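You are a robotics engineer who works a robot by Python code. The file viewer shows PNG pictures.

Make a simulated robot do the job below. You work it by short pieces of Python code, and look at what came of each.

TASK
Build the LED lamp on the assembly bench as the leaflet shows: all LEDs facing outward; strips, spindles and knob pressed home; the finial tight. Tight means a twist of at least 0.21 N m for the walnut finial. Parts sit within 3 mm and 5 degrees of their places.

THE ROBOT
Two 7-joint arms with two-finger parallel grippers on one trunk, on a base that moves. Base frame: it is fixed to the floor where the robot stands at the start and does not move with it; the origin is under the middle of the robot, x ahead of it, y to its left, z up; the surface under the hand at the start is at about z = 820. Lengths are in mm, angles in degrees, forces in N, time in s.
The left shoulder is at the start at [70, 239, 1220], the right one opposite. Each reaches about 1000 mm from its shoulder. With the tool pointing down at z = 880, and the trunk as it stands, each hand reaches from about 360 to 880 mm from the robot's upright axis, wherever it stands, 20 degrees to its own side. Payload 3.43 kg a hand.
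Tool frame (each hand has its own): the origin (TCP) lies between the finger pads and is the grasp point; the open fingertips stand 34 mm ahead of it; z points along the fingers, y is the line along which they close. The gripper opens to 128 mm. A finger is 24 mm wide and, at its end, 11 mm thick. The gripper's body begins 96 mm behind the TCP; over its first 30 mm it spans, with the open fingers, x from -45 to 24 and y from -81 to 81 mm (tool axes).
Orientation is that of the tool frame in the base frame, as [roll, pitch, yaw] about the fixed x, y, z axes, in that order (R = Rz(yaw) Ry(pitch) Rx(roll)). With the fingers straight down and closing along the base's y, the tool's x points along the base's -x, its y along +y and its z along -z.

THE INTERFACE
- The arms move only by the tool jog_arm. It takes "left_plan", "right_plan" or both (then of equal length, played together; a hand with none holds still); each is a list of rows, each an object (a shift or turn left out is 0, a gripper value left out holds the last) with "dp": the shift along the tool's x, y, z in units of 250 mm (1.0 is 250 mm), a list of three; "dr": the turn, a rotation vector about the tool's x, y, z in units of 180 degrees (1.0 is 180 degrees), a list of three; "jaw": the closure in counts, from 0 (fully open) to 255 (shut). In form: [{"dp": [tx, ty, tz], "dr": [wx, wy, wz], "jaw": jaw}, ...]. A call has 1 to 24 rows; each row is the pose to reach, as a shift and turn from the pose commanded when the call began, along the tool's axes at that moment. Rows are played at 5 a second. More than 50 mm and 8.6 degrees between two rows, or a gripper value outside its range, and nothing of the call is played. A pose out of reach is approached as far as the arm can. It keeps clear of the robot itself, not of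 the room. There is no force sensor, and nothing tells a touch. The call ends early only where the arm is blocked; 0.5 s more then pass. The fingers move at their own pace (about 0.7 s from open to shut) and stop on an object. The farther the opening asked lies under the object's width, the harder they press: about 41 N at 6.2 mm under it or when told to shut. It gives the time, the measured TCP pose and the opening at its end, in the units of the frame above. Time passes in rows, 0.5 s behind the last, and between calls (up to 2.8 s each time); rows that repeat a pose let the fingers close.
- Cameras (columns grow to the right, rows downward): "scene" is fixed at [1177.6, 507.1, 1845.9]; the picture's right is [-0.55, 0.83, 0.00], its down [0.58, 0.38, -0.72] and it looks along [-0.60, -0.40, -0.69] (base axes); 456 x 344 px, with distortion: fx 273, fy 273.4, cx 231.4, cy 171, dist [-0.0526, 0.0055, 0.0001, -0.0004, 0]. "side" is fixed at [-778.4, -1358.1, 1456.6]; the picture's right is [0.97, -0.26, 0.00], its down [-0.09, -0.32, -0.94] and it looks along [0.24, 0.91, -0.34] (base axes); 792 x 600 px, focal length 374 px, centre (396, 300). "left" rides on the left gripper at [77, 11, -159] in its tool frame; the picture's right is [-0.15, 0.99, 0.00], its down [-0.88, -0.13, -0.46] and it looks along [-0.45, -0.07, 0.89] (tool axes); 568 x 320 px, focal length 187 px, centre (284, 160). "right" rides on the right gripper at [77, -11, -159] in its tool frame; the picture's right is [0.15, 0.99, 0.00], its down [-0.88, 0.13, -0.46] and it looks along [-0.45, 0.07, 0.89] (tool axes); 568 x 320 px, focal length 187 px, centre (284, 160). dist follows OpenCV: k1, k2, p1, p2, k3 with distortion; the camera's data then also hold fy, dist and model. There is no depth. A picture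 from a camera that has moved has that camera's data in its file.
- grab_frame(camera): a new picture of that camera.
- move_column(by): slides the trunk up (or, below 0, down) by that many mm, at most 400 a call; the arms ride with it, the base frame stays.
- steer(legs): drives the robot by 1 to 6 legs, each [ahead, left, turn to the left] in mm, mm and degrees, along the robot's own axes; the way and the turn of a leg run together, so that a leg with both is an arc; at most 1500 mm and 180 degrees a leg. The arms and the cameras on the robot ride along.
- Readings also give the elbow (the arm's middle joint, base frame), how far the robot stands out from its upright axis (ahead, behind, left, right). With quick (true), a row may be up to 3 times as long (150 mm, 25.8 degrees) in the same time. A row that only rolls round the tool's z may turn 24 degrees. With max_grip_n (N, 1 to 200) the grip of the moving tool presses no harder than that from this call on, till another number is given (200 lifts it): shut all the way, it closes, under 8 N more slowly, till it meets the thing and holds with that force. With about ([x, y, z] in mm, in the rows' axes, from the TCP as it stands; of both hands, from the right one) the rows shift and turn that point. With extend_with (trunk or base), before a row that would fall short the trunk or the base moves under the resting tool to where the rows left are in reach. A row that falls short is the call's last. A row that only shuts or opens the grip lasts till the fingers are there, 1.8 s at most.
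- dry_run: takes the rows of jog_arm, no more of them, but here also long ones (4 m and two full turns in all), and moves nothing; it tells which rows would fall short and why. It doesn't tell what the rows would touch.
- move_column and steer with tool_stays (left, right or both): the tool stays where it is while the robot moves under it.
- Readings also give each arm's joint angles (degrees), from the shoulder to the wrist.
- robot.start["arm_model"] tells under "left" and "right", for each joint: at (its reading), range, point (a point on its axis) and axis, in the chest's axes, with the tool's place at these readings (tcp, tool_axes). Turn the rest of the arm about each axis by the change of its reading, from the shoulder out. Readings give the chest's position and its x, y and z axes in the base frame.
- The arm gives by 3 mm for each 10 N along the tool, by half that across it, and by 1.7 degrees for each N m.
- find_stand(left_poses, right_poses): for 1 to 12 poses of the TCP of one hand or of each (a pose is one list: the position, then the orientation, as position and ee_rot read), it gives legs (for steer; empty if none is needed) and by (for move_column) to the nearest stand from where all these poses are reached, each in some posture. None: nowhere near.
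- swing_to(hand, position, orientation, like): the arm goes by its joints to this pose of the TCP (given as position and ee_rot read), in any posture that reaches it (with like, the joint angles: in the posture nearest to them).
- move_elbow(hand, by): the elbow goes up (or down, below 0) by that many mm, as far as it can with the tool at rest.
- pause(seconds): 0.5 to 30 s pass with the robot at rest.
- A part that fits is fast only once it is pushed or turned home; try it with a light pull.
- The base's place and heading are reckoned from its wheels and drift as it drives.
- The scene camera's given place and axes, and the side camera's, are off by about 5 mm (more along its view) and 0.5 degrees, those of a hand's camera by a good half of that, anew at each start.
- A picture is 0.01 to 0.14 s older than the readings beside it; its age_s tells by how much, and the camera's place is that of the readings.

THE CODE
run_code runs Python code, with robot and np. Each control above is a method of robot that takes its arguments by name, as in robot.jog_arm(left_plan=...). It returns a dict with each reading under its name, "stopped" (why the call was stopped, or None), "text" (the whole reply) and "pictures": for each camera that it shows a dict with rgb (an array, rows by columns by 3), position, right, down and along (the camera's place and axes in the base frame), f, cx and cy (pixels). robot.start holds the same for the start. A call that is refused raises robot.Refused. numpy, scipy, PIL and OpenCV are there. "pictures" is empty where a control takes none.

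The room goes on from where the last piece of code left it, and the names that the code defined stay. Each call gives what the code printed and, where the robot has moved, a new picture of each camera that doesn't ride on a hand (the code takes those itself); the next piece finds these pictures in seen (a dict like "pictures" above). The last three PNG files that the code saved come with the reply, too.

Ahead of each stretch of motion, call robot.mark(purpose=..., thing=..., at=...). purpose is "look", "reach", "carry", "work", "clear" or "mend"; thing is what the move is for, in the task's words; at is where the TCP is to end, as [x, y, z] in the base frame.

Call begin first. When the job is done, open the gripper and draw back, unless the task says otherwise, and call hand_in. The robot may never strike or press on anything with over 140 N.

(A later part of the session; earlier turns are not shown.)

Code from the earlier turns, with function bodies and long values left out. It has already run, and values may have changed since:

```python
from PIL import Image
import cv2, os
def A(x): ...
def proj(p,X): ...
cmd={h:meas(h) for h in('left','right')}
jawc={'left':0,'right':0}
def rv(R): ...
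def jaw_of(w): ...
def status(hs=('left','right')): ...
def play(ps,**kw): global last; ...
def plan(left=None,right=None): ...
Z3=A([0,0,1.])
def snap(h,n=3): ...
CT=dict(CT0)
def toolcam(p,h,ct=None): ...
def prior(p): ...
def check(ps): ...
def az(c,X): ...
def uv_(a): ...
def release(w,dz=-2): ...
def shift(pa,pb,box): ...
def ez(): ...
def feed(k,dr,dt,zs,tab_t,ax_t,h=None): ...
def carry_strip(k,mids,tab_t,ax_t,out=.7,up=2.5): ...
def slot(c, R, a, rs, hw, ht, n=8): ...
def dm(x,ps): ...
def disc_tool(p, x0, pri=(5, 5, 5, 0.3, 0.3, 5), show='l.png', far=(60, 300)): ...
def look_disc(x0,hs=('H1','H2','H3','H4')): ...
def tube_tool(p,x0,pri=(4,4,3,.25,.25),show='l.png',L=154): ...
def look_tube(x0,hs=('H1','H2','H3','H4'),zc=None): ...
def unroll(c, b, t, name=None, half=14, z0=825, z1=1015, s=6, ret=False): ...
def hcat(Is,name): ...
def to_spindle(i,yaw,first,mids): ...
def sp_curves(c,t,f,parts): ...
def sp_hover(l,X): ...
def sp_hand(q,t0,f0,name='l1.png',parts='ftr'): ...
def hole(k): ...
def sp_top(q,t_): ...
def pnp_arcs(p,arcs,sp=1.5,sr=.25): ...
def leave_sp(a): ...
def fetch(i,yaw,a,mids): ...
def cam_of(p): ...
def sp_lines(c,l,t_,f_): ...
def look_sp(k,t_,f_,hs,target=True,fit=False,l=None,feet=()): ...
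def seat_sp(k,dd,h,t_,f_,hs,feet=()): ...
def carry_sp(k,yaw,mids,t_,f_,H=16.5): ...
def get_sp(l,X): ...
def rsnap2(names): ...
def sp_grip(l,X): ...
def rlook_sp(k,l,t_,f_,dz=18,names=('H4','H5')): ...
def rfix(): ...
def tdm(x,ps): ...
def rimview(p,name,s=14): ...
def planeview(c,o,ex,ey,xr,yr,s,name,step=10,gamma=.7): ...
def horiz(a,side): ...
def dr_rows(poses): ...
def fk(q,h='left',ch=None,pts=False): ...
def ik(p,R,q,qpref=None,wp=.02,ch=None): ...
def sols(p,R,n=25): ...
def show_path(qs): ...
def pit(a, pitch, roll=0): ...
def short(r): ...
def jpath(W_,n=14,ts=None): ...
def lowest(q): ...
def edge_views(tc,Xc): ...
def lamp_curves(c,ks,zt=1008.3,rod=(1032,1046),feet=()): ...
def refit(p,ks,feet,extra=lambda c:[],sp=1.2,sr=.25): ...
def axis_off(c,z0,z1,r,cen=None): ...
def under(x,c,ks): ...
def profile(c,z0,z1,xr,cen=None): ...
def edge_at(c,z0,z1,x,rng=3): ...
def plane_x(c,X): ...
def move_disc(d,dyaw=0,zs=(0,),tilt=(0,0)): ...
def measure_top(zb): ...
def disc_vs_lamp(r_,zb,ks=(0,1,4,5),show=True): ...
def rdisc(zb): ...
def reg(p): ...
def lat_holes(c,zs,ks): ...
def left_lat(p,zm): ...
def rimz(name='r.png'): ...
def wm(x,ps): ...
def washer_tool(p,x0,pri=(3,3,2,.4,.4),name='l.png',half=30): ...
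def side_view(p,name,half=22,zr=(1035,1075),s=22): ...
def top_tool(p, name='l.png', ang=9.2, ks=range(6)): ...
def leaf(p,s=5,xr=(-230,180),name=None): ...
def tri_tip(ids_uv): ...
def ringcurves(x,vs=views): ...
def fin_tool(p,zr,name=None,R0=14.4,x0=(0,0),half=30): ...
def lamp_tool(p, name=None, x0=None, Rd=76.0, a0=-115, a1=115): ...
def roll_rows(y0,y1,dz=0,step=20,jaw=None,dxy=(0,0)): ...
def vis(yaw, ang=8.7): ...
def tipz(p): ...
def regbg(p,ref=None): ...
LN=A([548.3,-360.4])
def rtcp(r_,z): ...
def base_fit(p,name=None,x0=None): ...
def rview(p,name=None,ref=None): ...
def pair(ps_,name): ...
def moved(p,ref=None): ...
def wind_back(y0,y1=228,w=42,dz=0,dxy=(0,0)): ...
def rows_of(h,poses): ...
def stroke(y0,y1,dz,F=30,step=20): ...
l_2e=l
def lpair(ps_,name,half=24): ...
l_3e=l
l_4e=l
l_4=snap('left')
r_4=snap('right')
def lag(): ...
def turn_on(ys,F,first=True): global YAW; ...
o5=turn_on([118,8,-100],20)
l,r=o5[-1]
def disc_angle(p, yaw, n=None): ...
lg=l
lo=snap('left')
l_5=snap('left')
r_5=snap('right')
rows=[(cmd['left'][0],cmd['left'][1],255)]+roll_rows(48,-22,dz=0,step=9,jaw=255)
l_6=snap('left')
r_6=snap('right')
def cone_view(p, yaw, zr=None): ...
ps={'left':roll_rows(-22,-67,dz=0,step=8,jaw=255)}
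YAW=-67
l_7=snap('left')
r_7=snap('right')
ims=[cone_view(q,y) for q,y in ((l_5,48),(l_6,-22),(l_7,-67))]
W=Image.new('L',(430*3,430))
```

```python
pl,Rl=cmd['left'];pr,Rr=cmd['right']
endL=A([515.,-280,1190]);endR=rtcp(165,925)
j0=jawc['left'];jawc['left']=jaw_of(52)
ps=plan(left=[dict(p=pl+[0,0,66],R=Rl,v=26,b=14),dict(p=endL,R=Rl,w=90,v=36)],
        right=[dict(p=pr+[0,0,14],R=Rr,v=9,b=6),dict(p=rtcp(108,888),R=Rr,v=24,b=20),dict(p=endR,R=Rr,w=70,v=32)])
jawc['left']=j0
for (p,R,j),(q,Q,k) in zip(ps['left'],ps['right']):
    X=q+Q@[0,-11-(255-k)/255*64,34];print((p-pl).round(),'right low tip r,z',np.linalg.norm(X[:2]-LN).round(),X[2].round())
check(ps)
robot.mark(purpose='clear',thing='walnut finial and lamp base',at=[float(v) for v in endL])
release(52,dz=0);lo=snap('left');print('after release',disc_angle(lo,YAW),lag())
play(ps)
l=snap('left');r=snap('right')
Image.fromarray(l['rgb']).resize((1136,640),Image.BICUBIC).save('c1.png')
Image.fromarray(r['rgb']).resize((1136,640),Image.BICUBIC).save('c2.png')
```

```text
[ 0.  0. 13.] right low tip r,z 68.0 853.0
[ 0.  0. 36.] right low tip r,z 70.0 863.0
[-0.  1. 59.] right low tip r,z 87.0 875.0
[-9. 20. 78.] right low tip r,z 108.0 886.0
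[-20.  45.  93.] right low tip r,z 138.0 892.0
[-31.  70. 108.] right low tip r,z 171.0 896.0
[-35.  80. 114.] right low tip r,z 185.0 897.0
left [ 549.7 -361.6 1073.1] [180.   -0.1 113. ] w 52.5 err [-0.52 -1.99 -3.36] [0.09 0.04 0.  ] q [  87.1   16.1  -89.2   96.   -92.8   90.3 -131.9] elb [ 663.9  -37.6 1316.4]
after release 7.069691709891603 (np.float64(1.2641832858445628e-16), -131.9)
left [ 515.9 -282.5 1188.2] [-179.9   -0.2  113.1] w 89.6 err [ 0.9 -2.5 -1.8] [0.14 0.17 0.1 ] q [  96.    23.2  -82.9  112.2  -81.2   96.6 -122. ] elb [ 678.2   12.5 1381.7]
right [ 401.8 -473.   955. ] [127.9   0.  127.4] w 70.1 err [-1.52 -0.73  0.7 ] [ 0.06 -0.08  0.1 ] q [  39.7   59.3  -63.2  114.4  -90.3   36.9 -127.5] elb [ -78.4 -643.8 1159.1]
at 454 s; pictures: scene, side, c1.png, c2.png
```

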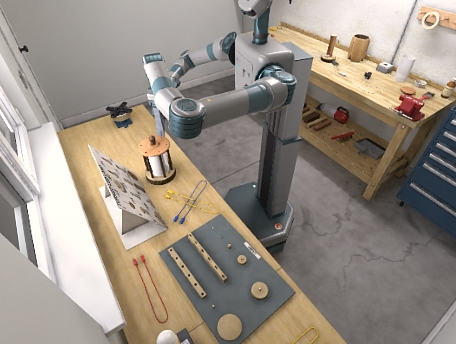

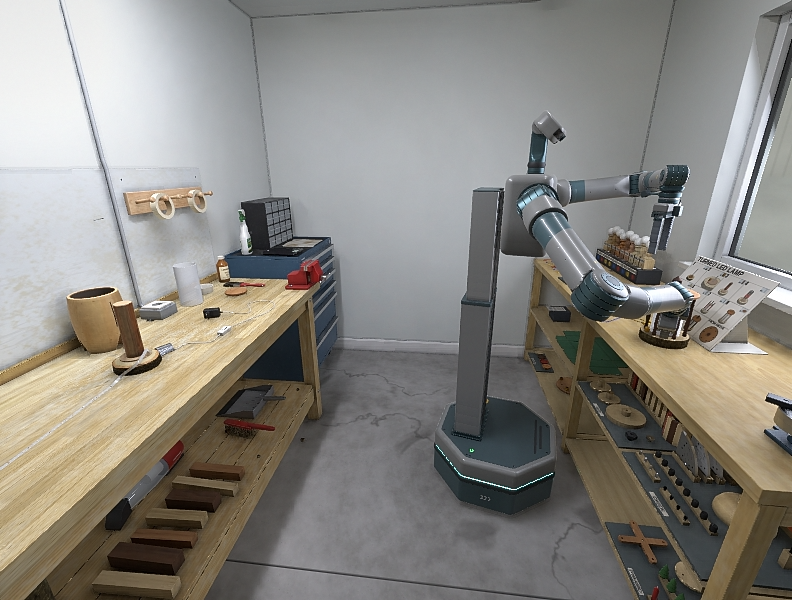

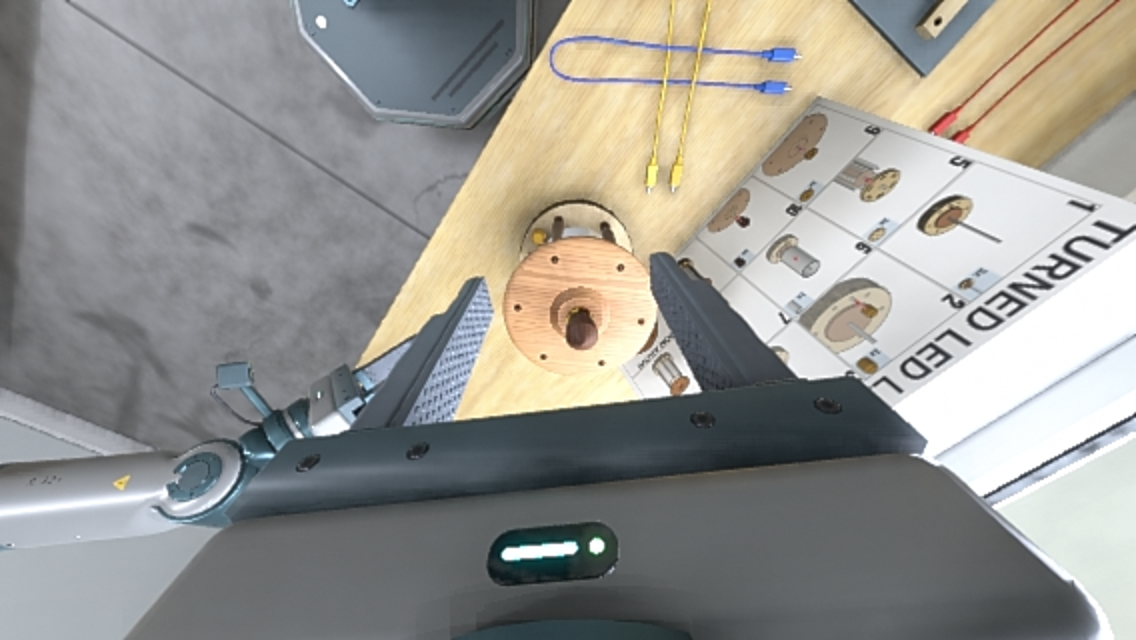

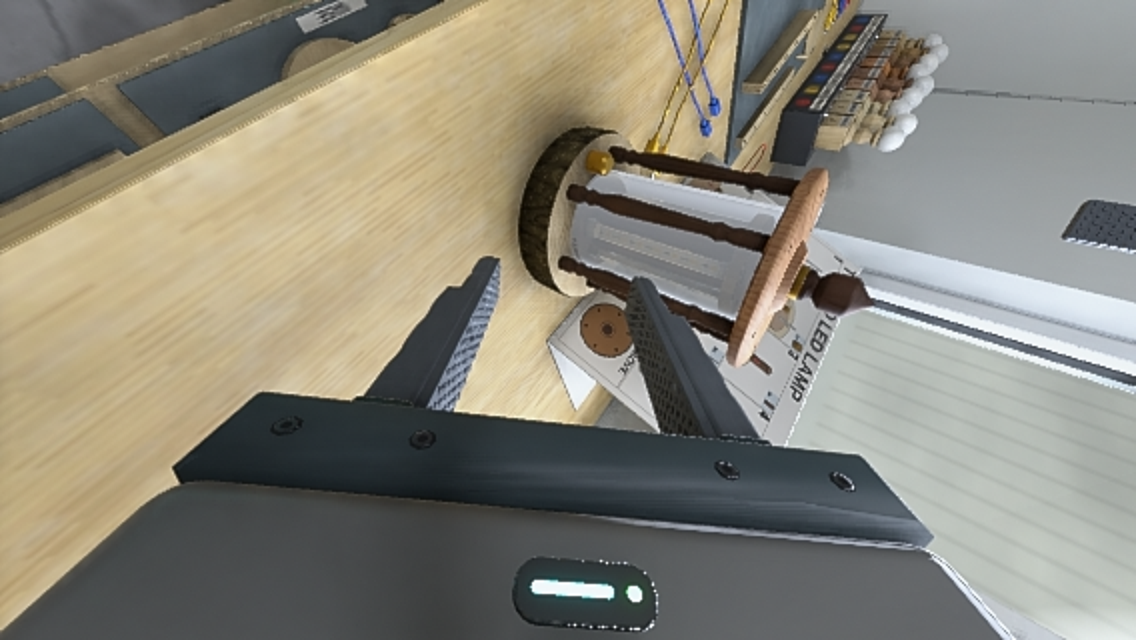

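```python
r=snap('right',6);c=cam_of(r);a=az(c,[*LN,0])
I1=planeview(c,[LN[0],LN[1],0],uv_(a+90),-Z3,(-95,95),(-1090,-770),3.2,None,step=50,gamma=.8)
I2=planeview(c,[LN[0],LN[1],0],uv_(a+90),-Z3,(-40,40),(-1085,-1000),12,None,step=10,gamma=.8)
W=Image.new('RGB',(I1.width+I2.width,max(I1.height,I2.height)));W.paste(I1,(0,0));W.paste(I2,(I1.width,0));W.save('c3.png')
import glob
s0=np.asarray(Image.open('pics/000_scene.png').convert('RGB'));s1=robot.grab_frame(camera='scene')['pictures']['scene']['rgb']
Image.fromarray(np.hstack([s0[60:344,40:340],s1[60:344,40:340]])).resize((1800,852),Image.BICUBIC).save('c4.png')
```

```text
at 454 s; pictures: c3.png, c4.png
```

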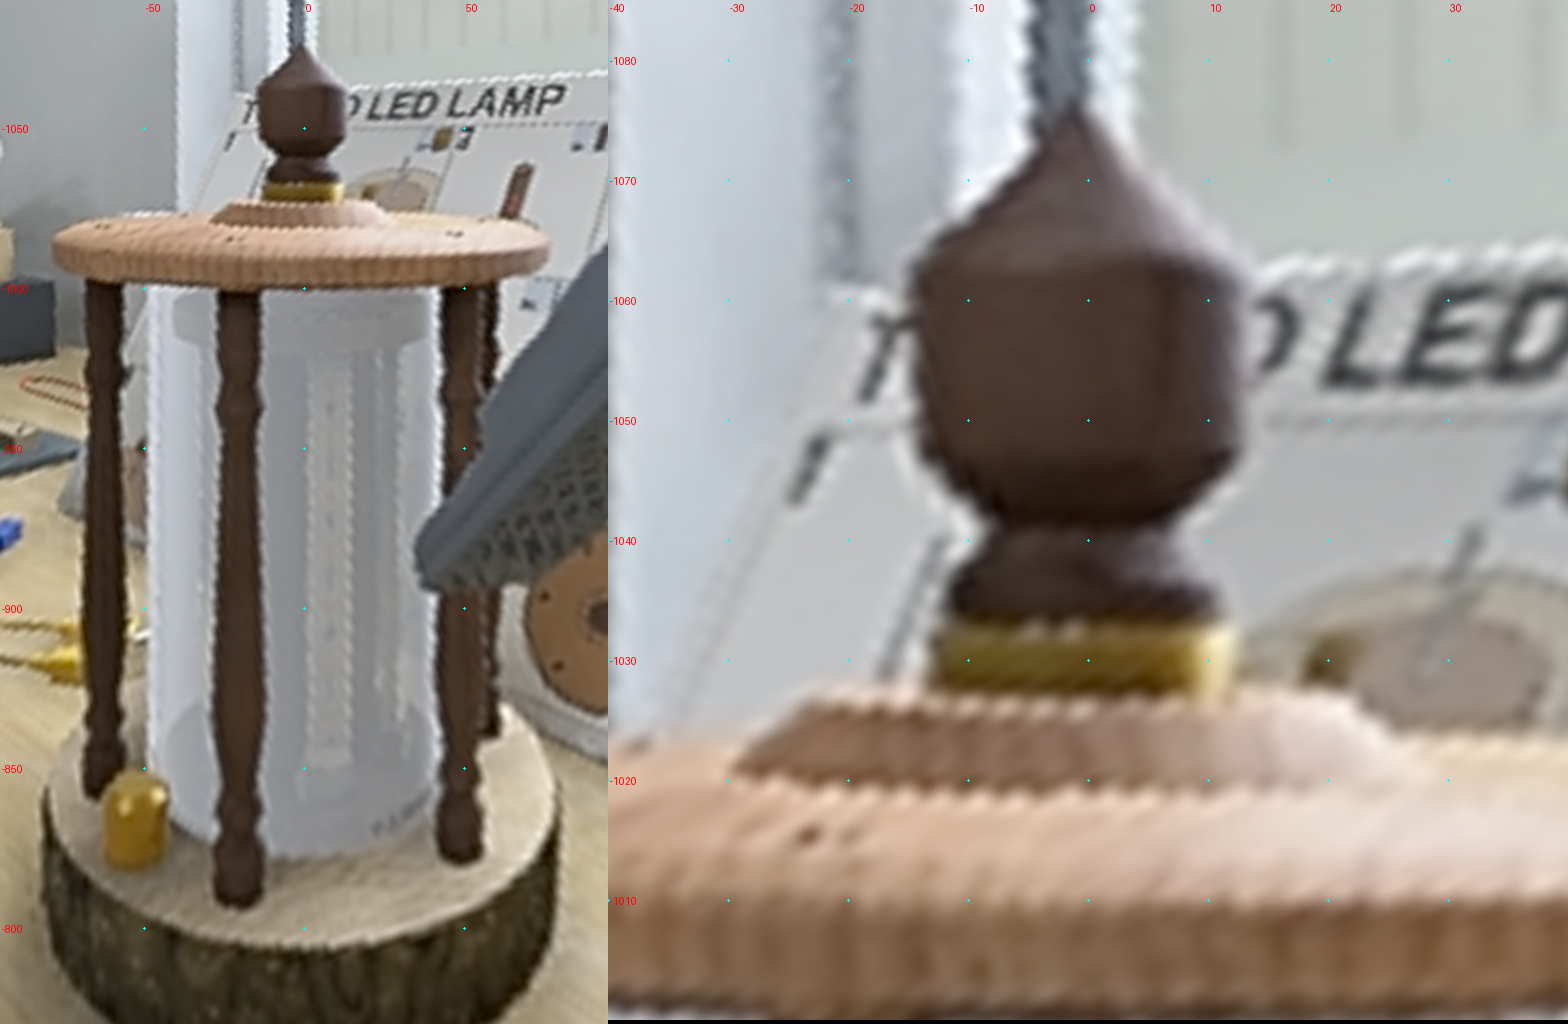

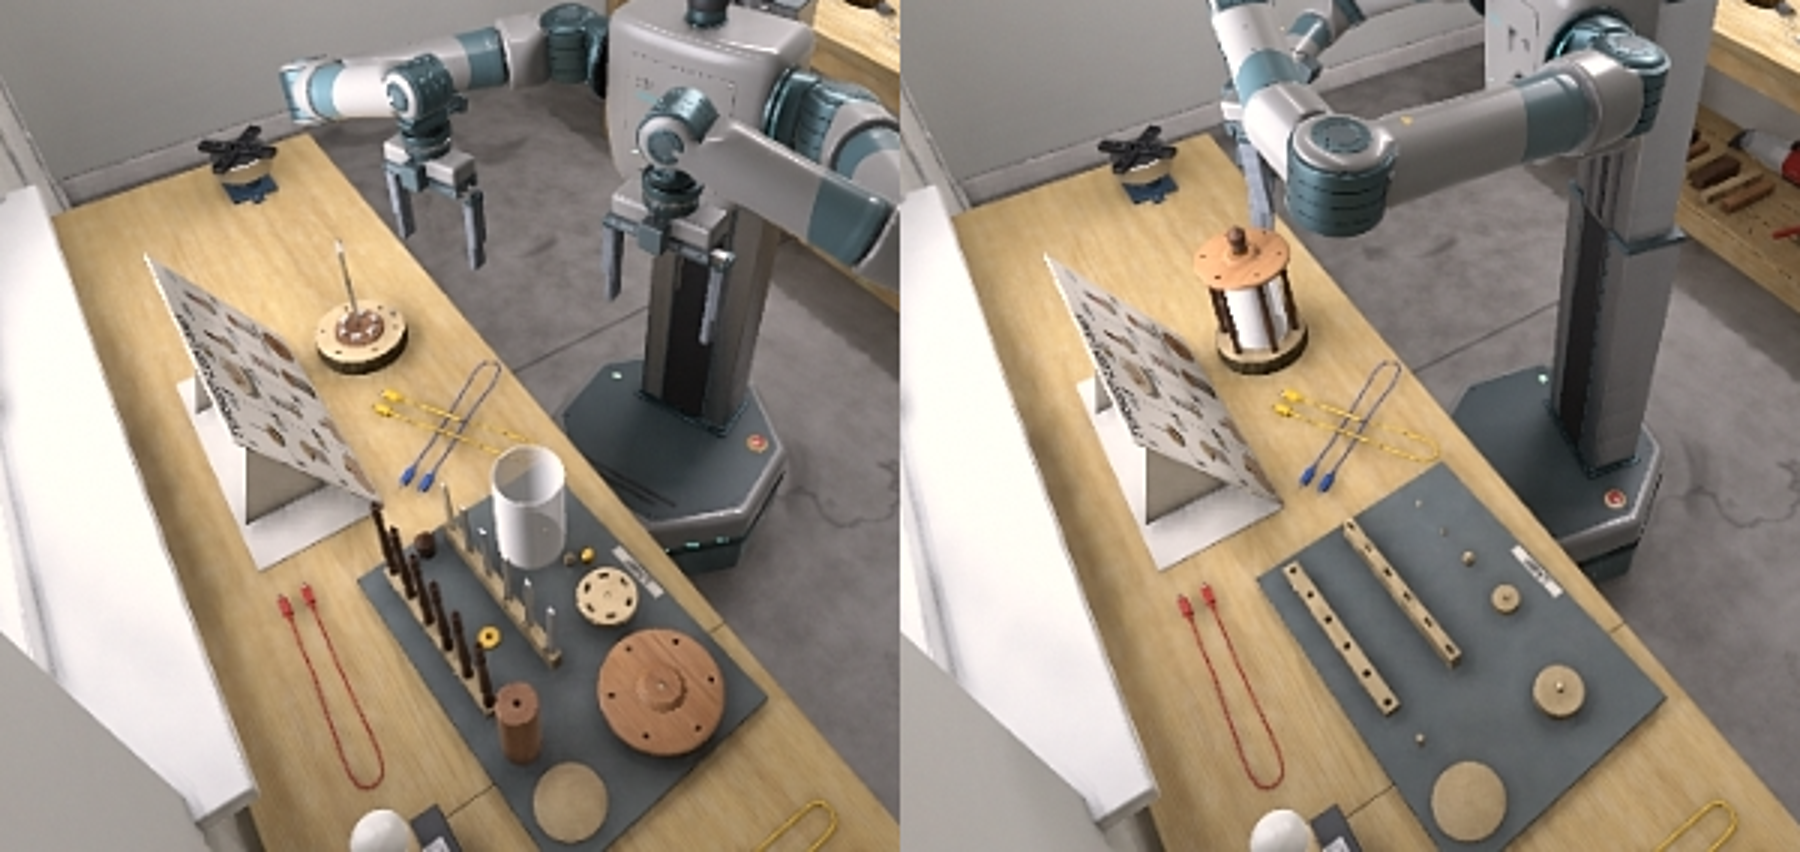

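Request:
hand_in()

```text
Handed in.
```

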